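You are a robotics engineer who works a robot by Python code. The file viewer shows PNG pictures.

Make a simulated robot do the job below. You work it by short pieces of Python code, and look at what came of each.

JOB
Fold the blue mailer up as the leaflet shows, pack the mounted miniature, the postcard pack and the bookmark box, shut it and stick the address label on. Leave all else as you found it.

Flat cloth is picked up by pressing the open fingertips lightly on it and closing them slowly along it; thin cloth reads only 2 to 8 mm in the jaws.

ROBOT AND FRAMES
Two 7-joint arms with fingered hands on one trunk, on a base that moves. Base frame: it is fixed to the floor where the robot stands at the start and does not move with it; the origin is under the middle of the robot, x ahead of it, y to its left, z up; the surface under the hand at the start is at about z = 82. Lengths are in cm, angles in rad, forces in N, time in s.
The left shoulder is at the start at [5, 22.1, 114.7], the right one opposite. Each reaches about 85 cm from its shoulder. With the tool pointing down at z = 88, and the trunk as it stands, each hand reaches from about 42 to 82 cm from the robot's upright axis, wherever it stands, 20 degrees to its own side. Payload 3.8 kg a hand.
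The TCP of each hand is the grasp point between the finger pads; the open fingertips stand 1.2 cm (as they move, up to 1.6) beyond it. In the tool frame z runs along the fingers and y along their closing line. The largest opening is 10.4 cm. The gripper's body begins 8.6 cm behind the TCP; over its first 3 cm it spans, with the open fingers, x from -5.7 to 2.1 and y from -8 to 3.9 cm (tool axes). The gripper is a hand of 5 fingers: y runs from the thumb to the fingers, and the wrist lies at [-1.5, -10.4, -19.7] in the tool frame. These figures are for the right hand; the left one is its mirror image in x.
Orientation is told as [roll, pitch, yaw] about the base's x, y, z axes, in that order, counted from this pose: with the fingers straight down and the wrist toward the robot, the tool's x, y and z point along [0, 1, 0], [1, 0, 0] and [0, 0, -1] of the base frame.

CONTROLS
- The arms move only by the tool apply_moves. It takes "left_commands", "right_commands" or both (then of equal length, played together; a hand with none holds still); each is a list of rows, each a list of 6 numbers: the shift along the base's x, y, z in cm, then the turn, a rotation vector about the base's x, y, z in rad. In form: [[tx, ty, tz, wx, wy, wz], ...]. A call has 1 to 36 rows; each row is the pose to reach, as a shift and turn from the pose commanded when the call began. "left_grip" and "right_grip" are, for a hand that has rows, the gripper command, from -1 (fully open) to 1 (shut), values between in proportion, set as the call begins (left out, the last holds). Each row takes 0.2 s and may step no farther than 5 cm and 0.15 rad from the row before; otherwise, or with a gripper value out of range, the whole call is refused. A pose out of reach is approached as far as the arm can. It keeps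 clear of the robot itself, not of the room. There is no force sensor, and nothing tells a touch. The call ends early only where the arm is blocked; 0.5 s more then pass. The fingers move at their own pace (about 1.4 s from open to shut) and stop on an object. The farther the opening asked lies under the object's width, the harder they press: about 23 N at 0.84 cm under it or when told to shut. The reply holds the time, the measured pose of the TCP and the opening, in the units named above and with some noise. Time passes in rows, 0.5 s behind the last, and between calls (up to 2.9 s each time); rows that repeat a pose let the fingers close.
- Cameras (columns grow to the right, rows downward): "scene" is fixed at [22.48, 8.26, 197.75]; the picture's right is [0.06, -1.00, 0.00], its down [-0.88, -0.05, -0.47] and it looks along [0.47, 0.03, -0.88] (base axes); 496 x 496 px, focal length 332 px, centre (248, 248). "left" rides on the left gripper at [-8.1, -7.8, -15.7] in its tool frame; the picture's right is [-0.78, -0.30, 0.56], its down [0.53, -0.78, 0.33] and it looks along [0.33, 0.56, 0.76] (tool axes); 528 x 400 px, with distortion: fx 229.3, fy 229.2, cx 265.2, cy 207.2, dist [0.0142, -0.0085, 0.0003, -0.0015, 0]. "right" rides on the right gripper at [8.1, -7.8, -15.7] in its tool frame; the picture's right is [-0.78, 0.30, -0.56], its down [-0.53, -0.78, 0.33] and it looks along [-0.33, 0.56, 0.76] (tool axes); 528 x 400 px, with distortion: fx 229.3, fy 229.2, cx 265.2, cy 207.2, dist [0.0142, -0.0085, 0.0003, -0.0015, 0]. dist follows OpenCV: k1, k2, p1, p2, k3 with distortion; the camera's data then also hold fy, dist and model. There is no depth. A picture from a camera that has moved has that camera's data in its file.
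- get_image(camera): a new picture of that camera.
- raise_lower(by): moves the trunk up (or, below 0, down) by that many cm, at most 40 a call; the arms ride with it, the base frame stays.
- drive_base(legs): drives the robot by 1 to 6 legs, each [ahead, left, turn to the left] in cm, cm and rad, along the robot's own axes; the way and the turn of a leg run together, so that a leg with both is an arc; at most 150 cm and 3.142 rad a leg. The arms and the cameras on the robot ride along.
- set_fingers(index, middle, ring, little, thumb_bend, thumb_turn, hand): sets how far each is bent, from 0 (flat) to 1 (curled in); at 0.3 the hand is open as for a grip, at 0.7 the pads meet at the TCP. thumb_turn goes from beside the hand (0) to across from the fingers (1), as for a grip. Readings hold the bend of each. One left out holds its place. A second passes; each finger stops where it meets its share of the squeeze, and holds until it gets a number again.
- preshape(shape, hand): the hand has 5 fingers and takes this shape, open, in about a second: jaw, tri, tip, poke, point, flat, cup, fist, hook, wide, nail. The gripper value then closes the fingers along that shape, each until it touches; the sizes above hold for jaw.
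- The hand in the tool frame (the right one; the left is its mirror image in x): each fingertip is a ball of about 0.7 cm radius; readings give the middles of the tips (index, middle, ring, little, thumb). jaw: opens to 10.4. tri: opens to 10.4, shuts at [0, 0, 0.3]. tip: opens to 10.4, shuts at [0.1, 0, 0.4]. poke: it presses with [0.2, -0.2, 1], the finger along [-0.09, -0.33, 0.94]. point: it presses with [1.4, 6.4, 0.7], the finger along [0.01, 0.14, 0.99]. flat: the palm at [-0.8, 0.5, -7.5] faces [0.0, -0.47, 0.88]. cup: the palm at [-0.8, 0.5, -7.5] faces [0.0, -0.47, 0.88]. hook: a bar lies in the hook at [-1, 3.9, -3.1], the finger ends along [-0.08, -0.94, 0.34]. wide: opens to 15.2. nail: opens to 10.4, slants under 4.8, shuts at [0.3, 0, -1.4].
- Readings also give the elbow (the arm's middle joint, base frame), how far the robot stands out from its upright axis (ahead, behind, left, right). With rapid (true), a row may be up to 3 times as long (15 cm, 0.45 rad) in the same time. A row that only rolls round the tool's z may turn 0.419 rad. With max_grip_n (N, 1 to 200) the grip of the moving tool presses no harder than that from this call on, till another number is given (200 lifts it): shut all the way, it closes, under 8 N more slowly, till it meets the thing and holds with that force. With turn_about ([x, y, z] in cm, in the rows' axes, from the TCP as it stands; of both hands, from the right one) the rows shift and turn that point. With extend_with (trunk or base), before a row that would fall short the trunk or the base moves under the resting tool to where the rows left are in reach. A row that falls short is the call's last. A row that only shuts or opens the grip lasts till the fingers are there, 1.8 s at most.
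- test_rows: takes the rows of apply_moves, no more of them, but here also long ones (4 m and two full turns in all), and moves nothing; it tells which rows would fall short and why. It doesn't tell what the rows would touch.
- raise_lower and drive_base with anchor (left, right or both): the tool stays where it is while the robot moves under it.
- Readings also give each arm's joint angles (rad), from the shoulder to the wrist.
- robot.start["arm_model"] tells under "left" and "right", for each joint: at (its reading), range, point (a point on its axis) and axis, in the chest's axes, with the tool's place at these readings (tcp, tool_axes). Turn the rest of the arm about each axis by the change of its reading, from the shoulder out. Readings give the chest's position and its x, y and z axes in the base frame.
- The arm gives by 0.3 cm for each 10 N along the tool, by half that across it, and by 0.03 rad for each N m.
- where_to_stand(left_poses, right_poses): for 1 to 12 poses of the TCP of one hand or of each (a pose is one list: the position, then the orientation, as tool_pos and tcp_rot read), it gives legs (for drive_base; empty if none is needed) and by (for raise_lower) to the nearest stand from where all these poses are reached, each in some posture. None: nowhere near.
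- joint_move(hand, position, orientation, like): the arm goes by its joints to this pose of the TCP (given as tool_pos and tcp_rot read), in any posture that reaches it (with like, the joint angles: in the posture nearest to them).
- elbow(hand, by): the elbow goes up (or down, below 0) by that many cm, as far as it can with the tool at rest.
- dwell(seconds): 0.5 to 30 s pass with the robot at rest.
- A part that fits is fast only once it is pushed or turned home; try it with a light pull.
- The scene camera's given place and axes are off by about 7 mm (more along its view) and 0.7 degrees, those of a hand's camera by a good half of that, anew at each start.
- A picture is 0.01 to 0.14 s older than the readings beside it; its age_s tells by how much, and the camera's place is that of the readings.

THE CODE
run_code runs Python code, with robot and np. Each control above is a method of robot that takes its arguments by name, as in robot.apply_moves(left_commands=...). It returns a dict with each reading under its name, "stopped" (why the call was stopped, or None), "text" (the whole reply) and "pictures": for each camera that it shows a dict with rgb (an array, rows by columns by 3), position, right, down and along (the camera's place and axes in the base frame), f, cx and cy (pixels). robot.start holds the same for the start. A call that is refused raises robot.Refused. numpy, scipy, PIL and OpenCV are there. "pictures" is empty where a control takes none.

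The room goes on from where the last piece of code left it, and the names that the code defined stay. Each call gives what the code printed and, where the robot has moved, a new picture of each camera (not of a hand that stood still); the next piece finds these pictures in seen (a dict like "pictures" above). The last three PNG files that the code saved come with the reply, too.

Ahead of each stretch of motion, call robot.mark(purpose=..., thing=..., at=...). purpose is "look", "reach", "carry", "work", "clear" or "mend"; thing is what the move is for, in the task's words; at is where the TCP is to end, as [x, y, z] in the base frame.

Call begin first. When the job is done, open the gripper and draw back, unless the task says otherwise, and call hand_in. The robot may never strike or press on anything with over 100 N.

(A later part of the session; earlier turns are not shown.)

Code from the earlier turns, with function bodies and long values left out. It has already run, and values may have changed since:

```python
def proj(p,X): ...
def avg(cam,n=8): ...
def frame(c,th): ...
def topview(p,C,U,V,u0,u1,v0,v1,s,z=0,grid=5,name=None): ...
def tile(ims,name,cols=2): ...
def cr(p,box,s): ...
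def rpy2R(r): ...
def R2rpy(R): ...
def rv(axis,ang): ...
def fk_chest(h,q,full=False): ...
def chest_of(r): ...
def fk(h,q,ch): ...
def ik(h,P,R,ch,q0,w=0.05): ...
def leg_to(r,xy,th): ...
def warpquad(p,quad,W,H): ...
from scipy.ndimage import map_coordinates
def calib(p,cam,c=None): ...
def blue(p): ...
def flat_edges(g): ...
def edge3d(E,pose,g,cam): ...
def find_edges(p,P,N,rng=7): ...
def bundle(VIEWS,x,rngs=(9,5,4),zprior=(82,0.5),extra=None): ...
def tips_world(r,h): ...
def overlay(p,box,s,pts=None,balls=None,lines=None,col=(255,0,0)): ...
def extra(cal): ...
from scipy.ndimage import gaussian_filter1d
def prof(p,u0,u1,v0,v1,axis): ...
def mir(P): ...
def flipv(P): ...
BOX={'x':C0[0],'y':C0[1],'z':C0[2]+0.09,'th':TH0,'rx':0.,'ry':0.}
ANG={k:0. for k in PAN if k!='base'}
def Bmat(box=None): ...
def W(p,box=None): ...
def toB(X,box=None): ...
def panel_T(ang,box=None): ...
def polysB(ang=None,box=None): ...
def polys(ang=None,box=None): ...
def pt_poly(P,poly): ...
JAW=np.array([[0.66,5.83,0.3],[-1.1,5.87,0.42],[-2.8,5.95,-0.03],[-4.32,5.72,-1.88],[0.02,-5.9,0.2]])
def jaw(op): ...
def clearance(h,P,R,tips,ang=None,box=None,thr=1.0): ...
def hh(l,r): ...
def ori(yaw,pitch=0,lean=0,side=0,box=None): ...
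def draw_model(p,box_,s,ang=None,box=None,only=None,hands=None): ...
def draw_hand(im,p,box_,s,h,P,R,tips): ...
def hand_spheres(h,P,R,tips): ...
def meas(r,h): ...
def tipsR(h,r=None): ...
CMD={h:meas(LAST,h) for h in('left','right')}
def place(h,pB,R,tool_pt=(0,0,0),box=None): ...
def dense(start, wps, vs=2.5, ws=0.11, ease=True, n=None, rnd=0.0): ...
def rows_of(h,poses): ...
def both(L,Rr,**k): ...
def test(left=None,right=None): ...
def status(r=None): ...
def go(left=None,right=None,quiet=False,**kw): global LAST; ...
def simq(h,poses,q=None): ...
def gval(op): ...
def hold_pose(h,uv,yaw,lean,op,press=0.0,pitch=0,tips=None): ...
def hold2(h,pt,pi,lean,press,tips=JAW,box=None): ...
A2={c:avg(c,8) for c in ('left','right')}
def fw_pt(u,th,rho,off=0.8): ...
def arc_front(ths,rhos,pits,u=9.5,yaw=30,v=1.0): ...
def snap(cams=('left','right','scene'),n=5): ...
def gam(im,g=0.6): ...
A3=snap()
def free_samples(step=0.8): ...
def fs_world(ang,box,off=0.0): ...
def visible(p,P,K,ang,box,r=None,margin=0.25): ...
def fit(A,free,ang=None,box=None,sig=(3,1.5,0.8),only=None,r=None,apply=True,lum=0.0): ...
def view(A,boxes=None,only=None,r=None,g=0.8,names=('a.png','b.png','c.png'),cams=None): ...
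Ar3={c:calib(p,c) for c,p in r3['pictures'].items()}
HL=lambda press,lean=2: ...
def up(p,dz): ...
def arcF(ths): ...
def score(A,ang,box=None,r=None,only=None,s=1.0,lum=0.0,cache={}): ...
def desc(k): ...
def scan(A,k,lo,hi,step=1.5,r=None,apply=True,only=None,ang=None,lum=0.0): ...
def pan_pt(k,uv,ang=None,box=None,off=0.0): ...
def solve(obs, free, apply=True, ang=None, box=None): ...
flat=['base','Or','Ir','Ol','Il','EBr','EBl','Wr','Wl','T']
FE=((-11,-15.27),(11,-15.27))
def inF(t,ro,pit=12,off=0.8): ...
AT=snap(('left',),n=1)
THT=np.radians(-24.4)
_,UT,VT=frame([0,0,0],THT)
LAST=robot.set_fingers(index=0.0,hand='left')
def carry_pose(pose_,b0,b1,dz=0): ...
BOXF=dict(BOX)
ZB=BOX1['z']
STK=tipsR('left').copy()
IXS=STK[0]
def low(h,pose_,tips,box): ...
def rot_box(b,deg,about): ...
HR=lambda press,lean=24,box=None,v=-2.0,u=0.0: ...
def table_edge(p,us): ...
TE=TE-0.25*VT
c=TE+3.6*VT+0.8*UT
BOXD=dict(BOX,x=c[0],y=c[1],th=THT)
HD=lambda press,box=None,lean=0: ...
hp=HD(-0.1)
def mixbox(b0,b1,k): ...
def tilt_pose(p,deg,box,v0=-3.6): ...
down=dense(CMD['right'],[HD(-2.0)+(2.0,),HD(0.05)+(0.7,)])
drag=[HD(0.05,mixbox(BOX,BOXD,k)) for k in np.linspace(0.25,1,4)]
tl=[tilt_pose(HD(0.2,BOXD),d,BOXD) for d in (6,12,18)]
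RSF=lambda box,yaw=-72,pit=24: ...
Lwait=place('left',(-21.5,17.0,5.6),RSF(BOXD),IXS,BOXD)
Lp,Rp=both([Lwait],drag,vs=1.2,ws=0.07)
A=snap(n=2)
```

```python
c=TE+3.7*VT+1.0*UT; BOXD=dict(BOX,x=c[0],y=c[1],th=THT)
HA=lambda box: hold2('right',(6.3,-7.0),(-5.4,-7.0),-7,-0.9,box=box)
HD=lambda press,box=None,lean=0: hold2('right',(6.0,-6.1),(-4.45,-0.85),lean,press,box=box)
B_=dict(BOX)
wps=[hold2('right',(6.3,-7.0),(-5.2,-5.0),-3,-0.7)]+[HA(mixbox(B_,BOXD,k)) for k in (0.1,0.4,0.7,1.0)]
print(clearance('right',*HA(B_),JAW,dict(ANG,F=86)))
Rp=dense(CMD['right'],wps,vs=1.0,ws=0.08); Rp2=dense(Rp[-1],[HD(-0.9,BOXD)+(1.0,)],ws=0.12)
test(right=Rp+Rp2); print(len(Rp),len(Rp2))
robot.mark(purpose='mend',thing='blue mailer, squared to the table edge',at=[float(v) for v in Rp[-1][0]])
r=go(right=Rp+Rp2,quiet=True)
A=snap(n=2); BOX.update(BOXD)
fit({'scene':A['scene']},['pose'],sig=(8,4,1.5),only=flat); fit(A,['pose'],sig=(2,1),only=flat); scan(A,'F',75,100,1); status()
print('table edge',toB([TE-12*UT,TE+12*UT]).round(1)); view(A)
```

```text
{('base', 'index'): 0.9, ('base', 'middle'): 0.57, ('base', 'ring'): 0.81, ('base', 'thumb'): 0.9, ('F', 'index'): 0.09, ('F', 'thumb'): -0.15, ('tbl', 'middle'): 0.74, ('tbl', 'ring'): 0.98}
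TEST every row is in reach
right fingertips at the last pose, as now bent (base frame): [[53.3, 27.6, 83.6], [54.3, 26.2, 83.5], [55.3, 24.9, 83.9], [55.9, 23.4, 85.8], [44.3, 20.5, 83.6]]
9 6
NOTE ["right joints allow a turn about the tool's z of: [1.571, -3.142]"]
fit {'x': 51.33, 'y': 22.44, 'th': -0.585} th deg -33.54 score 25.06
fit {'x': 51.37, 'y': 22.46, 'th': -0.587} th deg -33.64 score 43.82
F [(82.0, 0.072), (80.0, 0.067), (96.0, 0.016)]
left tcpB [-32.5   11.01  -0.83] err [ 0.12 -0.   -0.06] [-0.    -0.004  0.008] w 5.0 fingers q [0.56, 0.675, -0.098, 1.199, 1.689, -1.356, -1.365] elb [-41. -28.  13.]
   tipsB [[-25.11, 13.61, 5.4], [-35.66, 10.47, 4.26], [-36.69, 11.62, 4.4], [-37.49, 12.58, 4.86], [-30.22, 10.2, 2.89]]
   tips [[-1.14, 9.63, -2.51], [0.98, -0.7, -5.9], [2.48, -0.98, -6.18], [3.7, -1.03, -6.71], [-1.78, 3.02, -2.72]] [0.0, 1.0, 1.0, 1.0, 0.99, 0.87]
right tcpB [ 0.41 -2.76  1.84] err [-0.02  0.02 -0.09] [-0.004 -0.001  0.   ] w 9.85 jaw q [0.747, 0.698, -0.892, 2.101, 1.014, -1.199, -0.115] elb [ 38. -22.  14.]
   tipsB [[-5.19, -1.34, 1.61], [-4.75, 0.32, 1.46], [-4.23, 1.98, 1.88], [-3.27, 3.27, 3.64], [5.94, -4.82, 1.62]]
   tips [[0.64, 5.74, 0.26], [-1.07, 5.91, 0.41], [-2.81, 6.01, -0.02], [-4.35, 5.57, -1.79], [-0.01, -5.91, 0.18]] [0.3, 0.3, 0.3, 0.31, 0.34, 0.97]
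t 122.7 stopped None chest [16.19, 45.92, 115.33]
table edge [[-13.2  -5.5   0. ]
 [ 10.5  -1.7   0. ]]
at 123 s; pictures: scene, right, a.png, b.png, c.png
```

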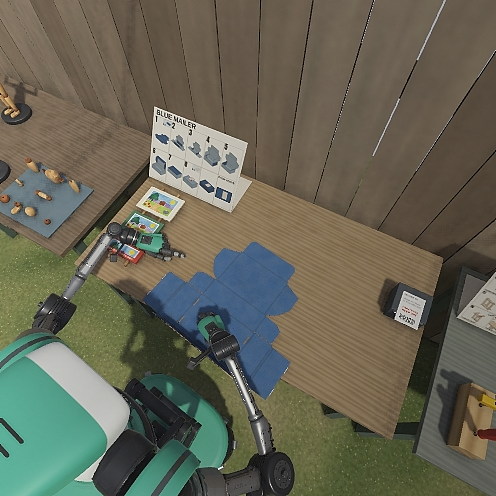

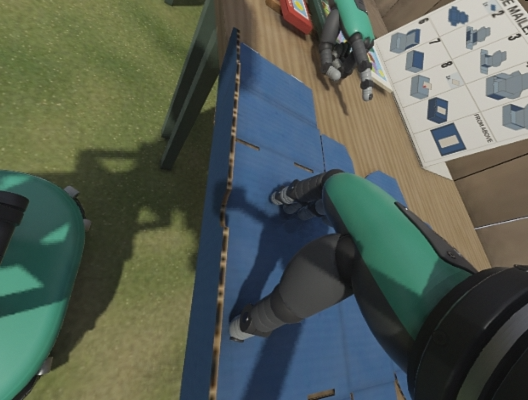

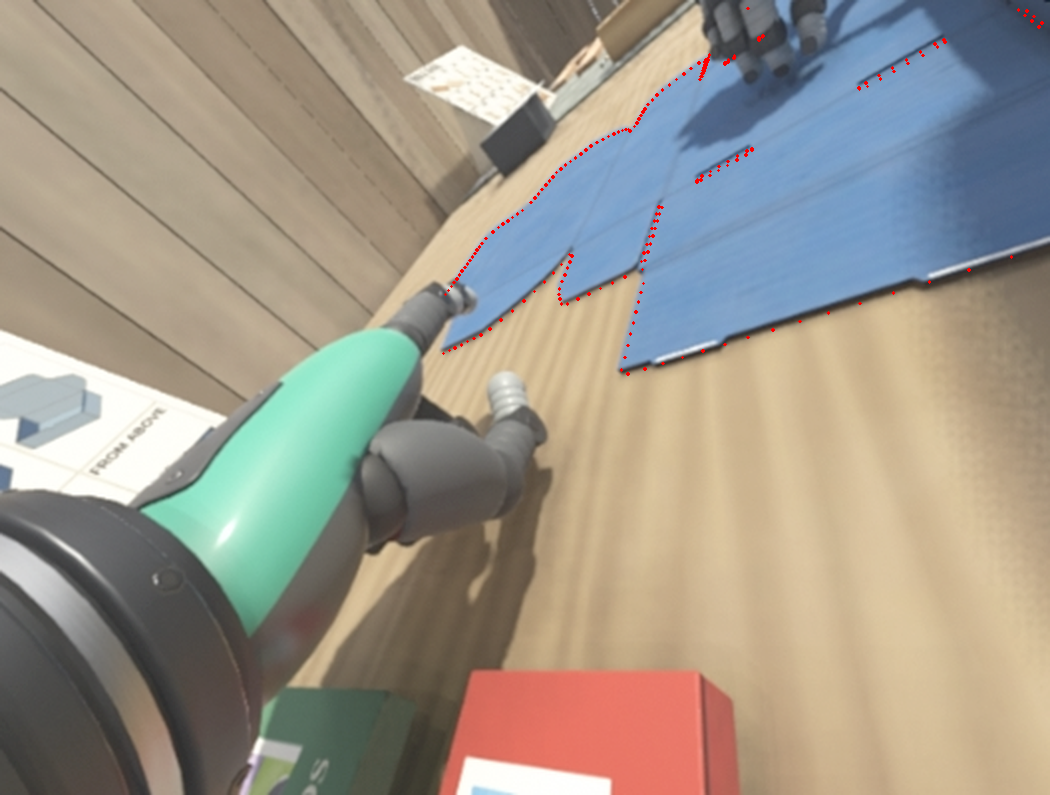

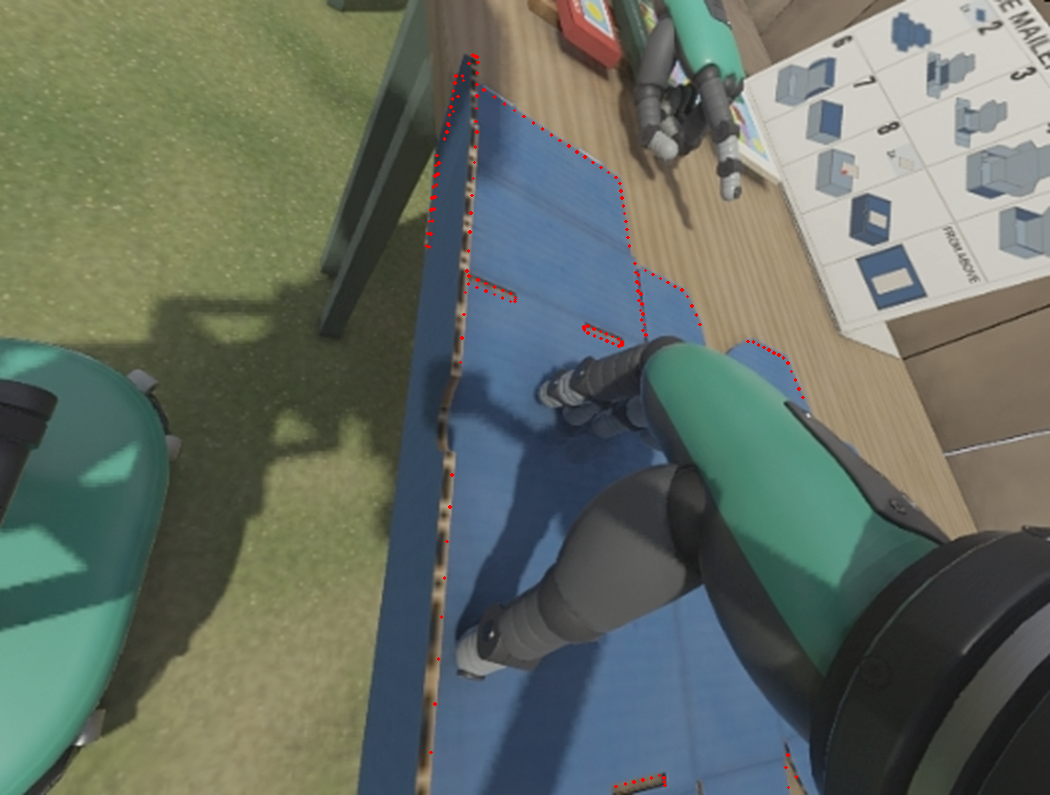

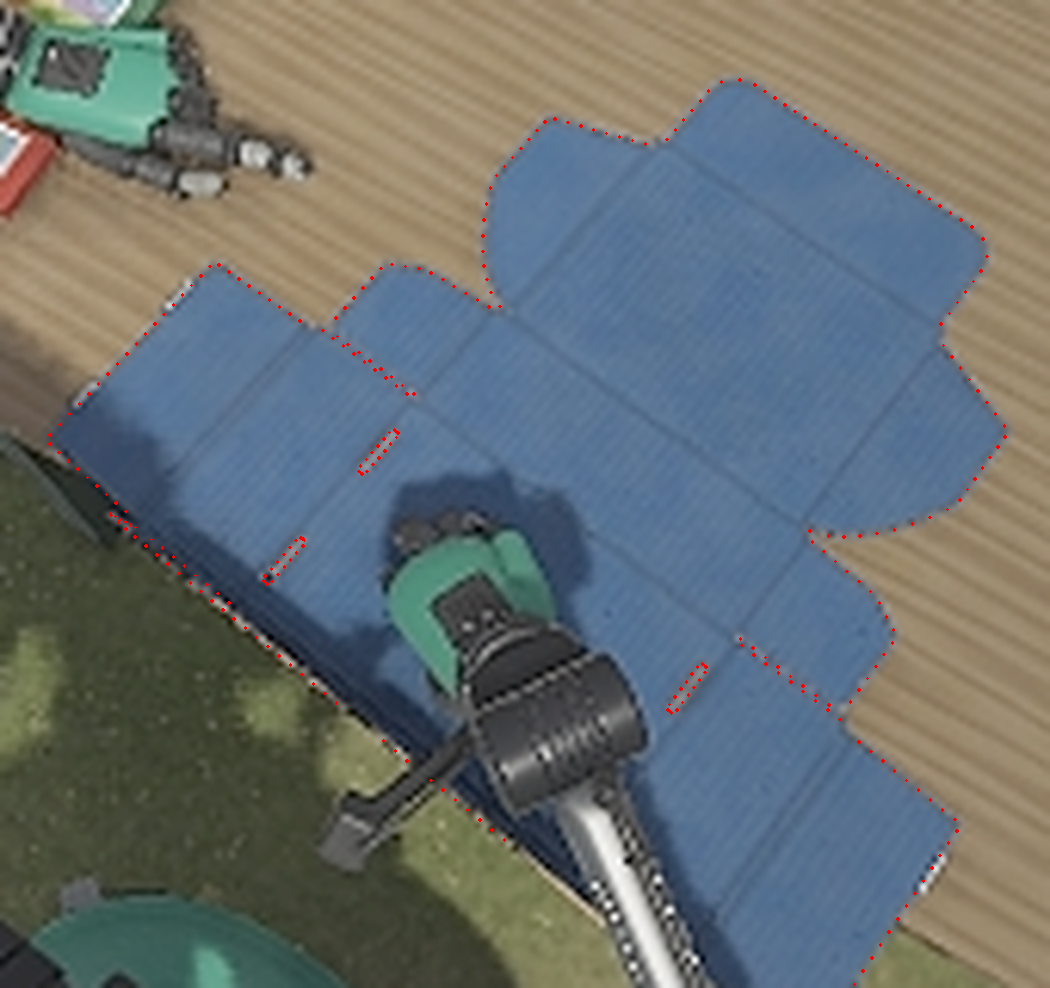

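```python
ANG['F']=81.5; BOXE=dict(BOX)
TE0=TE.copy(); TE0[2]=ZB-0.1
def rock(p,deg): Q=rv(UT,np.radians(deg)); return TE0+Q@(p[0]-TE0),Q@p[1]
HE=lambda press,lean=-2: hold2('right',(5.9,-5.0),(-5.2,-1.3),lean,press,box=BOXE)
Rp=dense(CMD['right'],[HE(0.1)+(0.5,)]+[rock(HE(0.15),d)+(0.6,) for d in(6,12,18)],ws=0.05); test(right=Rp)
robot.mark(purpose='work',thing='blue mailer, rocked on the table edge to raise the lid',at=[float(v) for v in Rp[-1][0]])
r=go(right=Rp)
A=snap(n=2)
def rocked_box(b,deg):
    Q=rv(UT,np.radians(deg)); c=TE0+Q@(W([0,0,0],b)-TE0); ax=Bmat(b).T@UT*deg; return dict(b,x=c[0],y=c[1],z=c[2],rx=ax[0],ry=ax[1])
BOX.update(rocked_box(BOXE,17)); ANG['B']=-5
fit(A,['pose','z','rx','ry','B'],sig=(7,4,2),only=flat); fit(A,['pose','z','rx','ry','B','L'],sig=(2,1),only=flat); view(A)
print(toB(polys()['Wl'],BOXE).round(2)); print(toB(polys()['EBl'],BOXE).round(2))
```

```text
TEST every row is in reach
right fingertips at the last pose, as now bent (base frame): [[52.9, 27.6, 83.4], [53.9, 26.3, 83.8], [54.8, 25.0, 84.6], [54.8, 23.7, 86.7], [43.8, 20.3, 81.8]]
NOTE ["right joints allow a turn about the tool's z of: [2.094, -3.84]"]
left tcpB [-32.48  10.96  -0.8 ] err [ 0.14 -0.05 -0.03] [-0.    -0.004  0.008] w 5.0 fingers q [0.56, 0.675, -0.098, 1.199, 1.689, -1.354, -1.367] elb [-41. -28.  13.]
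   tipsB [[-25.09, 13.57, 5.43], [-35.65, 10.42, 4.29], [-36.67, 11.58, 4.43], [-37.47, 12.54, 4.89], [-30.2, 10.16, 2.92]]
   tips [[-1.14, 9.63, -2.51], [0.98, -0.7, -5.9], [2.48, -0.98, -6.18], [3.7, -1.03, -6.71], [-1.78, 3.02, -2.72]] [0.0, 1.0, 1.0, 1.0, 0.99, 0.87]
right tcpB [ 0.49 -3.18  1.31] err [-0.01 -0.05  0.33] [ 0.002 -0.008  0.   ] w 9.55 jaw q [0.578, 0.799, -0.902, 2.272, 0.668, -0.977, -0.079] elb [ 41. -26.  14.]
   tipsB [[-5.09, -1.73, 1.81], [-4.66, -0.09, 2.18], [-4.04, 1.38, 2.94], [-2.96, 2.12, 4.93], [6.09, -5.14, 0.31]]
   tips [[0.64, 5.74, 0.26], [-1.08, 5.96, 0.34], [-2.81, 6.01, -0.02], [-4.35, 5.57, -1.79], [-0.08, -6.02, 0.06]] [0.3, 0.29, 0.3, 0.31, 0.38, 0.99]
t 125.2 stopped None chest [16.12, 45.95, 115.33]
fit {'x': 51.24, 'y': 22.51, 'th': -0.589, 'z': 83.03, 'rx': 14.4, 'ry': 2.05, 'B': -2.43} th deg -33.75 score 34.39
fit {'x': 51.25, 'y': 22.48, 'th': -0.588, 'z': 82.97, 'rx': 14.33, 'ry': 2.2, 'B': -2.43, 'L': 0.45} th deg -33.7 score 41.8
[[-10.87  14.84   4.92]
 [-12.16  15.13   5.03]
 [-13.66  16.1    5.3 ]
 [-15.05  17.47   5.66]
 [-16.34  19.22   6.09]
 [-17.38  21.17   6.56]
 [-17.36  26.69   7.77]
 [-10.8   29.01   8.02]]
[[-11.62   7.7    3.44]
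 [-18.59   7.67   3.71]
 [-19.03   8.11   3.81]
 [-19.01  12.95   4.84]
 [-16.76  14.14   5.  ]
 [-11.59  14.6    4.89]]
at 127 s; pictures: scene, right, a.png, b.png, c.png
```

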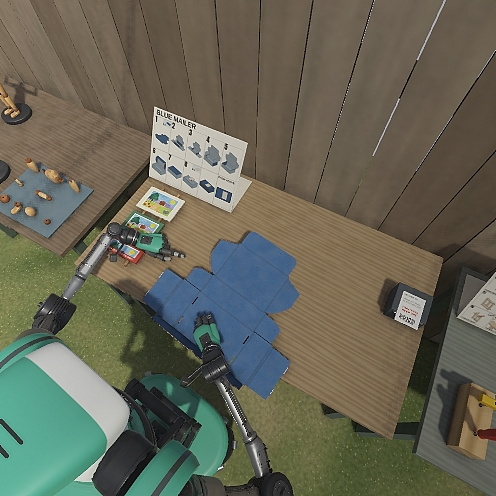

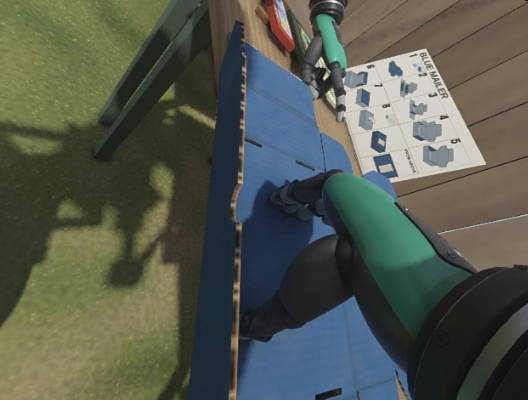

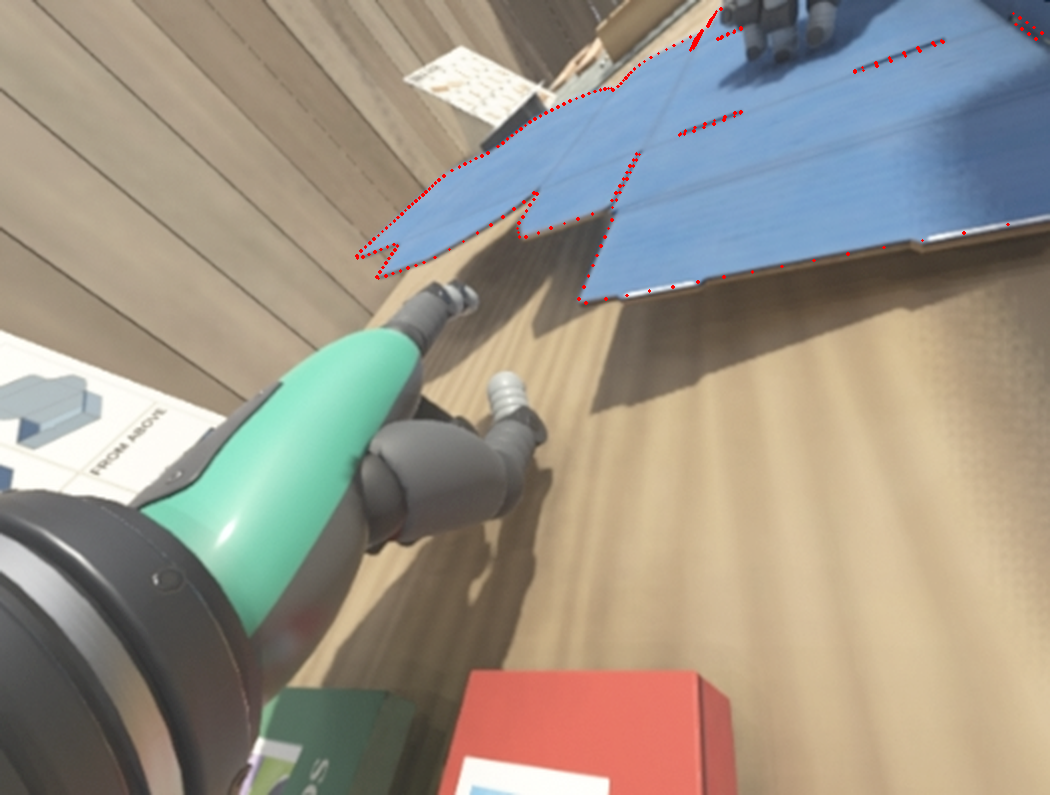

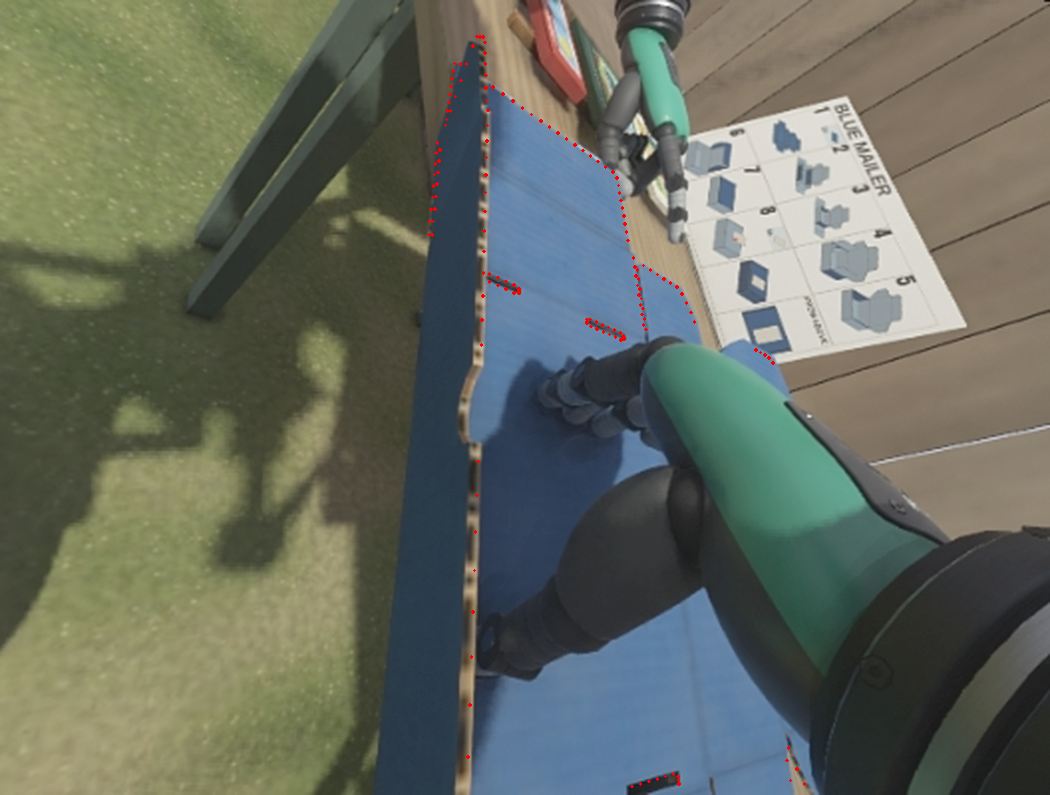

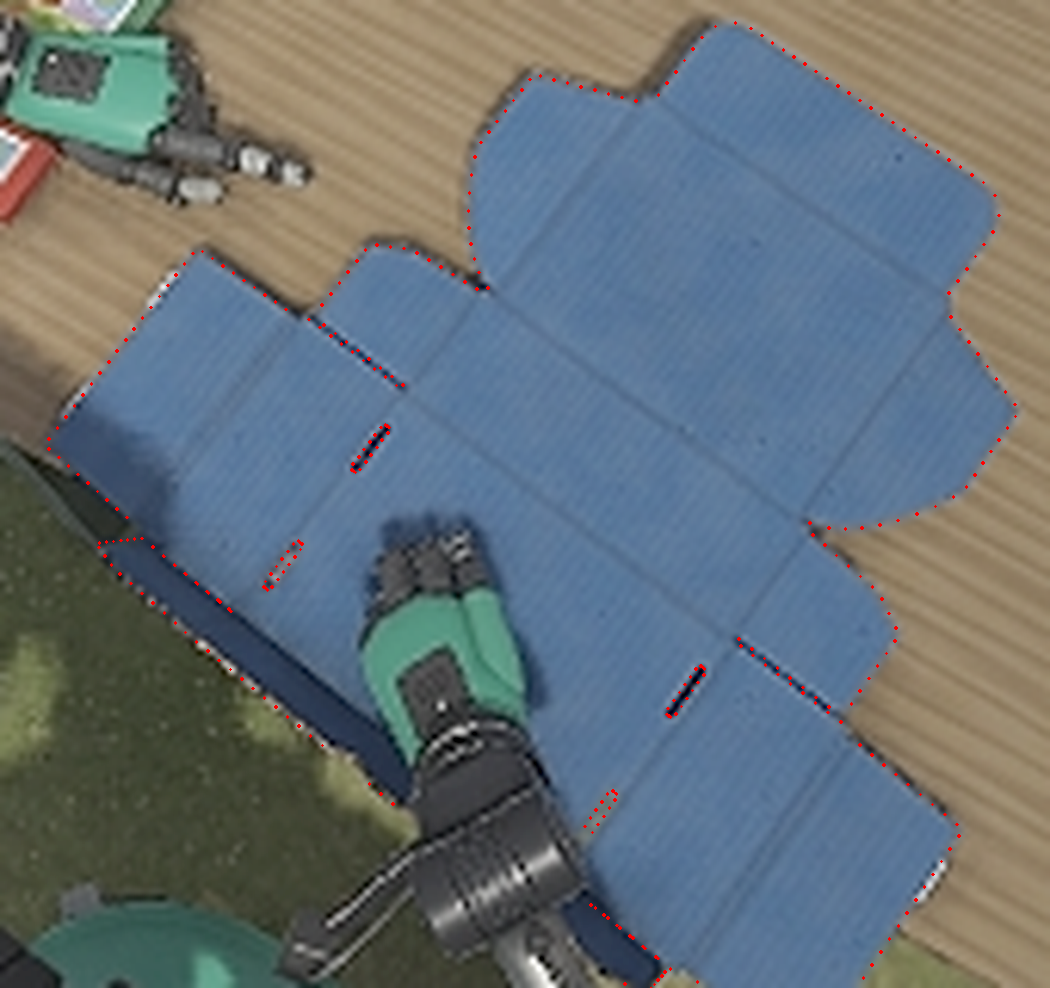

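```python
solve([(AT['left'],'F',FE,(355,247))],['F'],apply=False,box=dict(BOXF),ang=dict(ANG,F=130))
STK=tipsR('left').copy(); IXS=STK[0]
Lw=[place('left',(-18.5,18.0,5.0),ori(-68,24,box=BOXE),IXS,BOXE)+(2.0,),place('left',(-10.8,21.0,4.9),ori(-70,24,box=BOXE),IXS,BOXE)+(1.5,)]
Lp=dense(CMD['left'],Lw); Rp=dense(CMD['right'],[rock(HE(0.15),21.5)],n=4,ease=False)
print(low('left',Lw[-1][:2],STK,BOXE)); test(Lp,Rp+[Rp[-1]]*(len(Lp)-4))
robot.mark(purpose='reach',thing='underside of the lid of the blue mailer',at=[float(v) for v in Lp[-1][0]])
r=go(Lp,Rp,quiet=True)
Rp=dense(CMD['right'],[rock(HE(0.2),12)+(0.6,),rock(HE(0.25),3)+(0.6,),rock(HE(0.35),-3)+(0.6,)],ws=0.06)
robot.mark(purpose='work',thing='base of the blue mailer, pressed flat',at=[float(v) for v in Rp[-1][0]])
r=go(right=Rp)
A=snap(n=2); BOX.update(BOXE); ANG.update(B=18,L=8,Wl=8)
fit(A,['pose','rx','B','L'],sig=(7,4,2),only=flat); fit(A,['pose','rx','z','B','L','Wl'],sig=(2,1),only=flat); view(A)
```

```text
solve {'F': 130.617} res [0.]
{'cam': ([-29.0, 7.0], 8.3), 'index': ([-11.0, 21.0], 4.2), 'little': ([-20.0, 23.0], 3.1), 'middle': ([-18.0, 21.0], 2.0), 'palm': ([-20.0, 18.0], 5.7), 'ring': ([-19.0, 22.0], 2.1), 'thumb': ([-21.0, 17.0], 1.1), 'wrist': ([-31.0, 17.0], 5.6)}
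TEST every row is in reach
left fingertips at the last pose, as now bent (base frame): [[74.7, 19.9, 86.9], [79.4, 29.8, 85.7], [80.9, 29.9, 86.0], [82.2, 29.8, 86.4], [75.6, 25.9, 84.4]]
right fingertips at the last pose, as now bent (base frame): [[52.8, 27.6, 83.6], [53.8, 26.3, 84.0], [54.6, 25.1, 84.9], [54.5, 23.9, 87.0], [43.8, 20.3, 81.7]]
NOTE ["left joints allow a turn about the tool's z of: [0.349, -3.491]", "right joints allow a turn about the tool's z of: [1.745, -4.363]"]
NOTE ["right joints allow a turn about the tool's z of: [1.571, -3.142]"]
left tcpB [-18.59  19.44  -2.29] err [-0.02 -0.06  0.03] [ 0.003 -0.001  0.   ] w 4.93 fingers q [0.93, 0.354, -0.323, 0.826, 1.524, -1.309, -1.435] elb [-32. -18.  14.]
   tipsB [[-10.91, 21.05, 3.57], [-21.78, 19.3, 2.81], [-22.65, 20.58, 2.96], [-23.31, 21.64, 3.42], [-16.43, 18.32, 1.42]]
   tips [[-1.11, 9.48, -2.18], [0.98, -0.7, -5.9], [2.48, -0.98, -6.18], [3.7, -1.03, -6.71], [-1.78, 3.02, -2.72]] [0.0, 1.0, 1.0, 1.0, 0.99, 0.87]
right tcpB [ 0.16 -2.54  0.53] err [-0.24  0.12  0.9 ] [ 0.019  0.029 -0.003] w 10.08 jaw q [0.738, 0.688, -0.878, 2.054, 1.072, -1.187, -0.12] elb [ 38. -22.  13.]
   tipsB [[-5.42, -1.03, 0.4], [-4.87, 0.56, 0.19], [-4.39, 2.29, 0.43], [-3.35, 3.66, 2.08], [5.65, -4.71, 0.29]]
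   tips [[0.64, 5.74, 0.26], [-1.05, 5.81, 0.35], [-2.81, 6.01, -0.02], [-4.35, 5.57, -1.79], [-0.03, -5.91, 0.16]] [0.3, 0.31, 0.3, 0.31, 0.33, 0.98]
t 134.5 stopped None chest [16.12, 45.98, 115.37]
fit {'x': 51.34, 'y': 22.48, 'th': -0.589, 'rx': -0.04, 'B': 24.1, 'L': 0.33} th deg -33.75 score 34.78
fit {'x': 51.3, 'y': 22.47, 'th': -0.589, 'rx': -0.68, 'z': 82.11, 'B': 22.81, 'L': 2.72, 'Wl': 24.58} th deg -33.77 score 44.02
at 135 s; pictures: scene, right, left, a.png, b.png, c.png
```

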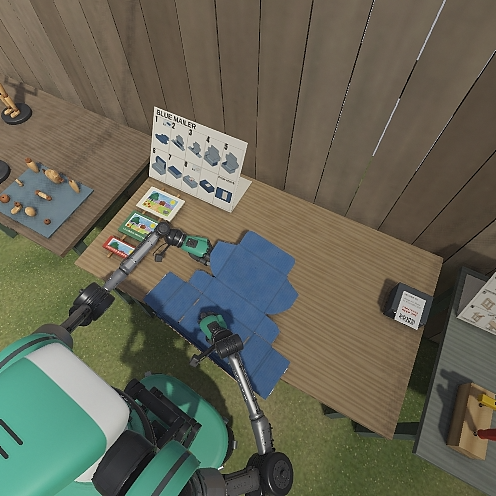

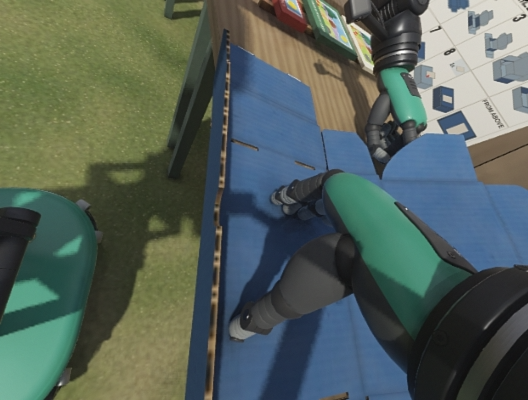

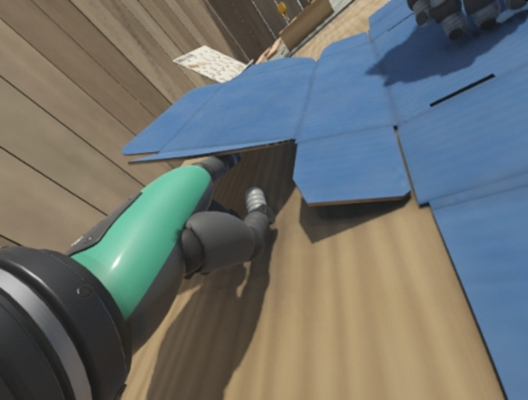

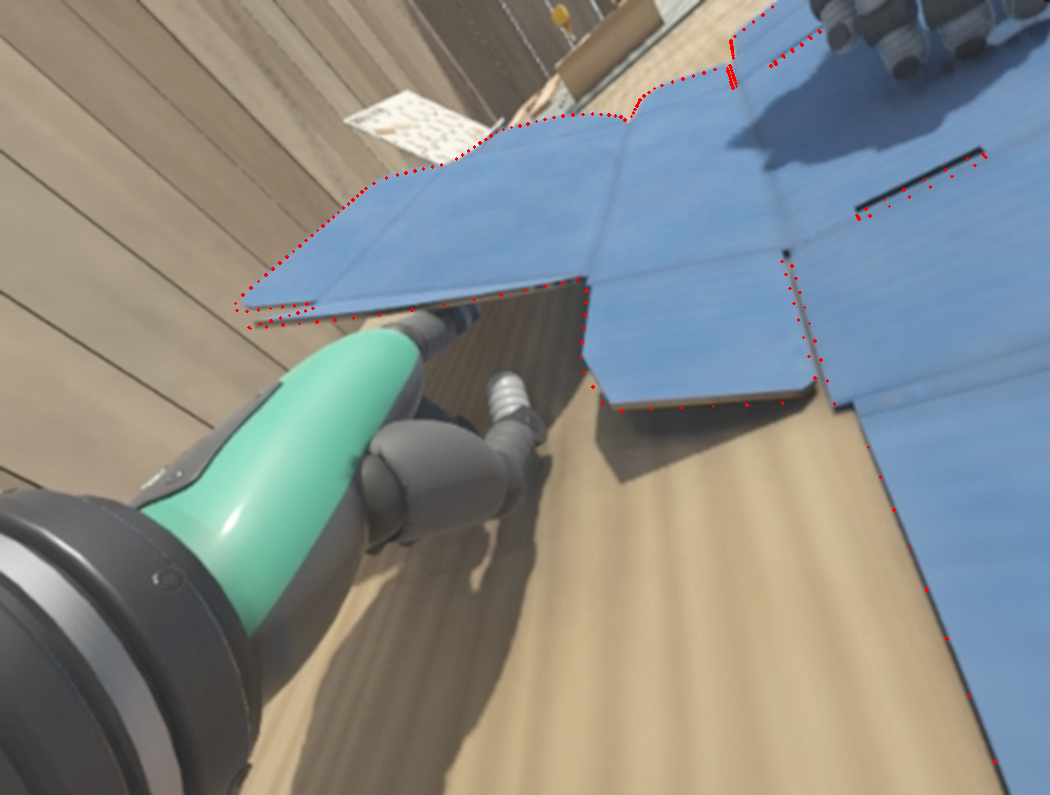

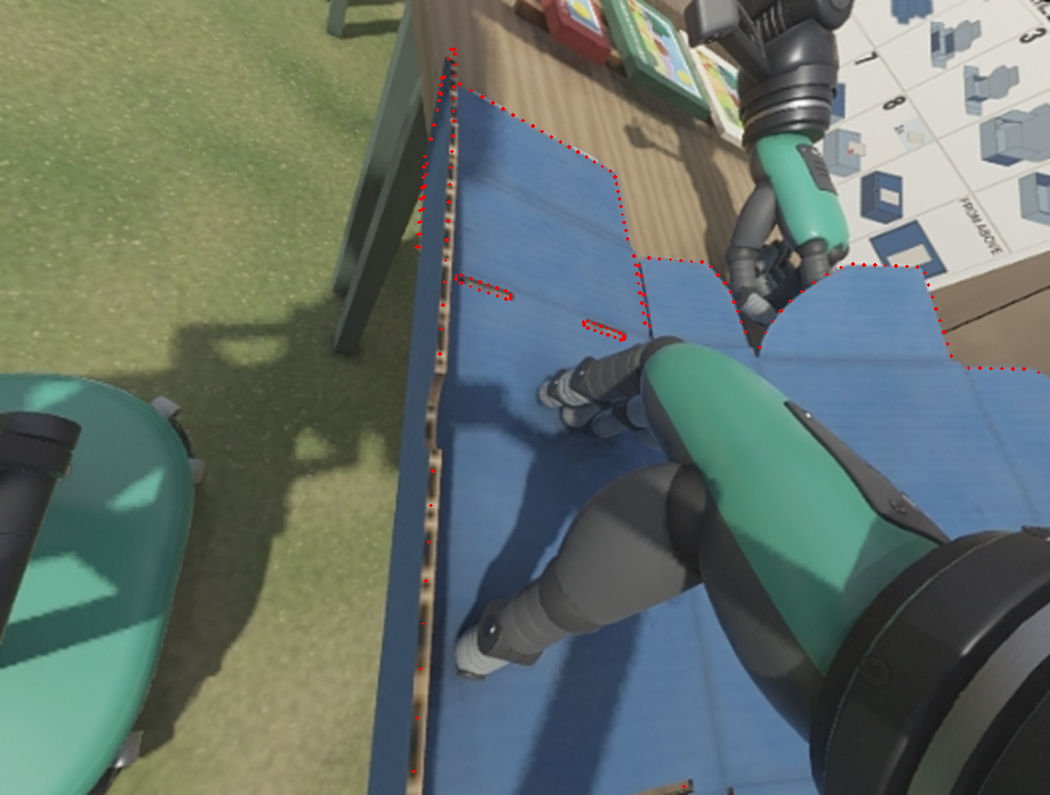

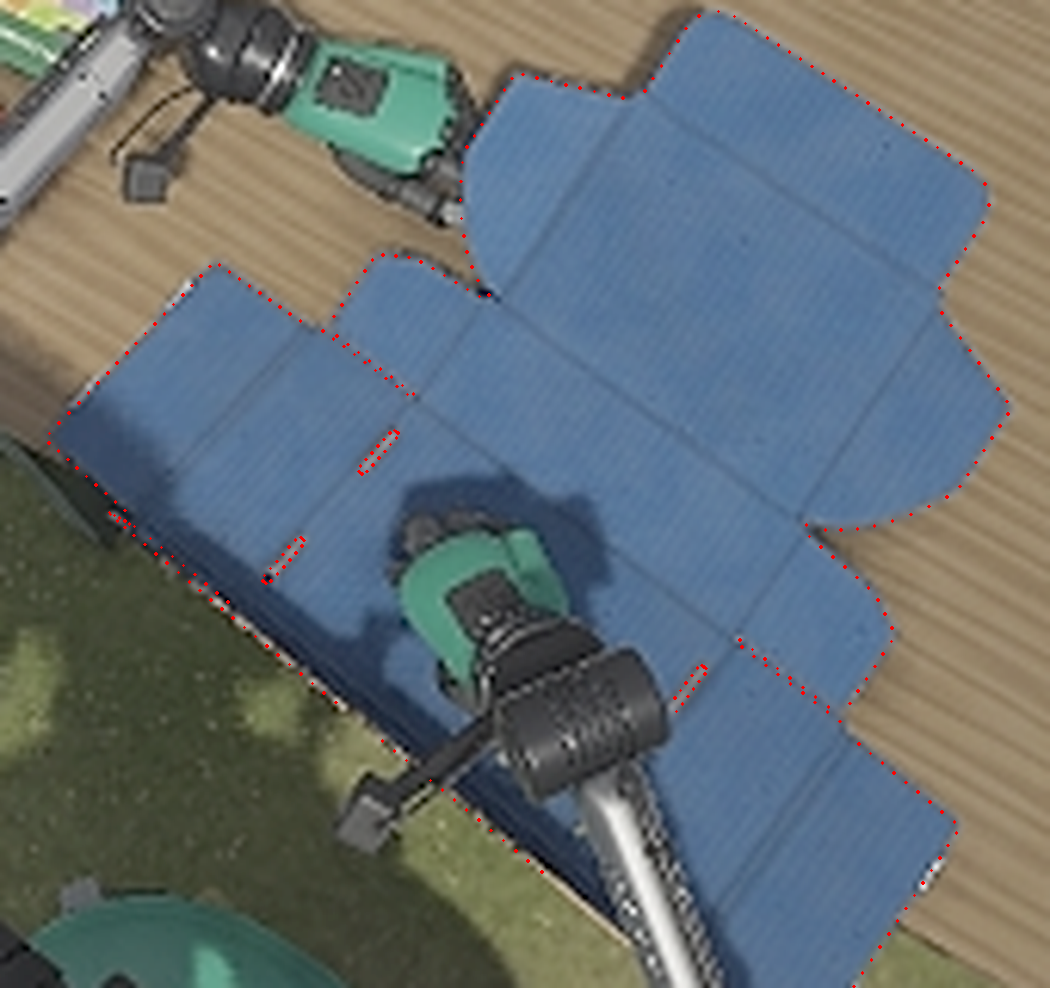

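```python
BOX.update(z=ZB,rx=0,ry=0,x=51.33,y=22.47,th=np.radians(-33.72))
def bw_pt(u,th,rho,off=0.8):
    p=fw_pt(u,th,rho,off); return (p[0],-p[1],p[2])
TAB=np.array([[30,13.5,-76,30,5],[45,12.5,-85,32,12],[60,11,-92,30,18],[75,9.2,-96,24,20],[90,7.4,-98,15,15],[103,6.5,-98,5,10],[130,6.3,-98,-5,8]],float)
def backpose(th,u=-10.0,off=0.8):
    ro,yaw,pit,lean=[np.interp(th,TAB[:,0],TAB[:,i]) for i in(1,2,3,4)]
    return place('left',bw_pt(u,th,ro,off),ori(yaw,pit,lean),IXS)
Rm=meas(LAST,'right'); q=None
for th in (30,45,60,75,90,103,115,130):
    p=backpose(th); q,e=simq('left',[p],q)
    print(th,clearance('left',*p,STK,dict(ANG,B=th,L=0,Wl=0),thr=0.6),q,e)
for th in (95,103,110): print(th,clearance('right',*Rm,tipsR('right'),dict(ANG,B=th,L=0,Wl=0),thr=0.1))
Lp=dense(CMD['left'],[backpose(t) for t in np.arange(30,101,7)],vs=1.5,ws=0.08); print(len(Lp)); test(left=Lp)
```

```text
30 {('L', 'index'): -0.23, ('Wl', 'index'): -0.99, ('Wl', 'middle'): -0.02} [ 1.01  0.29 -0.28  0.62  1.6  -1.39 -1.71] 0.0
45 {('L', 'index'): -0.13, ('Wl', 'index'): -1.08, ('Wl', 'middle'): 0.35} [ 1.07  0.28 -0.28  0.55  1.63 -1.51 -1.88] 0.0
60 {('L', 'index'): -0.09, ('Wl', 'index'): -0.8} [ 0.99  0.34 -0.3   0.79  1.62 -1.56 -1.88] 0.0
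75 {('L', 'index'): -0.08, ('Wl', 'index'): -0.64} [ 0.87  0.42 -0.32  1.08  1.58 -1.55 -1.77] 0.0
90 {('B', 'index'): -0.0, ('L', 'index'): -0.03, ('EBl', 'index'): 0.14, ('Wl', 'index'): -0.25} [ 0.82  0.49 -0.37  1.28  1.5  -1.57 -1.59] 0.0
103 {('B', 'index'): 0.02, ('L', 'index'): 0.16, ('EBl', 'index'): 0.17, ('EBl', 'thumb'): 0.29, ('Wl', 'index'): 0.16} [ 0.83  0.54 -0.43  1.42  1.4  -1.61 -1.4 ] 0.0
115 {('B', 'index'): 0.02, ('L', 'index'): 0.34, ('EBl', 'index'): 0.39, ('EBl', 'thumb'): 0.34, ('Wl', 'index'): 0.39} [ 0.81  0.57 -0.45  1.52  1.36 -1.62 -1.32] 0.0
130 {('B', 'index'): 0.02, ('L', 'index'): 0.55} [ 0.79  0.61 -0.48  1.62  1.3  -1.64 -1.23] 0.0
95 {}
103 {}
110 {('L', 'palm'): -0.18, ('L', 'wrist'): -1.03, ('T', 'wrist'): -1.1, ('Wr', 'wrist'): -0.87}
15
TEST every row is in reach
left fingertips at the last pose, as now bent (base frame): [[63.1, 26.7, 88.4], [71.3, 33.5, 91.3], [72.6, 32.8, 92.0], [73.4, 32.1, 92.7], [66.9, 31.9, 88.1]]
at 135 s; pictures: scene
```

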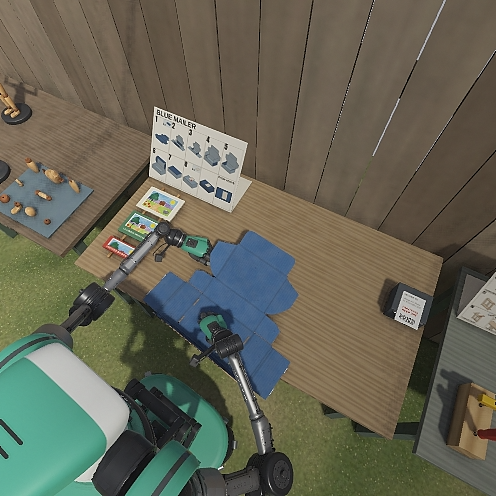

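```python
robot.mark(purpose='work',thing='back wall of the blue mailer',at=[float(v) for v in Lp[-1][0]])
r=go(left=Lp)
A=snap(n=1); ANG.update(B=98,L=0,Wl=5)
fit(A,['pose'],sig=(3,1.5),only=['base','Or','Ir','Ol','Il']); fit(A,['B','L'],sig=(6,3,1.5),only=desc('B')); fit(A,['B','L','Wl','EBl'],sig=(2,1),only=desc('B')); view(A)
```

```text
NOTE ["left joints allow a turn about the tool's z of: [1.92, -3.316]"]
left tcpB [-19.13  10.53   3.49] err [-0.15  0.06 -0.03] [ 0.002 -0.     0.012] w 4.98 fingers q [0.822, 0.555, -0.428, 1.403, 1.445, -1.574, -1.429] elb [-37. -21.  15.]
   tipsB [[-10.14, 7.48, 6.5], [-20.43, 10.53, 9.37], [-20.55, 11.99, 9.9], [-20.51, 13.09, 10.65], [-16.73, 7.86, 6.09]]
   tips [[-1.24, 9.6, -2.37], [0.98, -0.7, -5.9], [2.48, -0.98, -6.18], [3.7, -1.03, -6.71], [-1.78, 3.02, -2.72]] [0.0, 1.0, 1.0, 1.0, 0.99, 0.87]
right tcpB [ 0.19 -2.57  1.51] err [-0.24  0.17  0.87] [ 0.02   0.031 -0.003] w 10.38 jaw q [0.74, 0.688, -0.876, 2.058, 1.072, -1.189, -0.119] elb [ 38. -22.  14.]
   tipsB [[-5.39, -1.06, 1.39], [-5.16, 0.73, 1.17], [-4.36, 2.26, 1.42], [-3.32, 3.63, 3.06], [5.68, -4.73, 1.25]]
   tips [[0.64, 5.74, 0.26], [-1.12, 6.18, 0.35], [-2.81, 6.01, -0.02], [-4.35, 5.57, -1.79], [-0.03, -5.91, 0.16]] [0.3, 0.29, 0.3, 0.31, 0.3, 0.97]
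t 138.0 stopped None chest [16.13, 45.85, 115.37]
fit {'x': 51.36, 'y': 22.43, 'th': -0.585} th deg -33.52 score 16.4
fit {'B': 103.04, 'L': -2.1} th deg -33.52 score 13.3
fit {'B': 101.43, 'L': 0.03, 'Wl': 6.8, 'EBl': 2.61} th deg -33.52 score 14.14
at 138 s; pictures: scene, right, left, a.png, b.png, c.png
```

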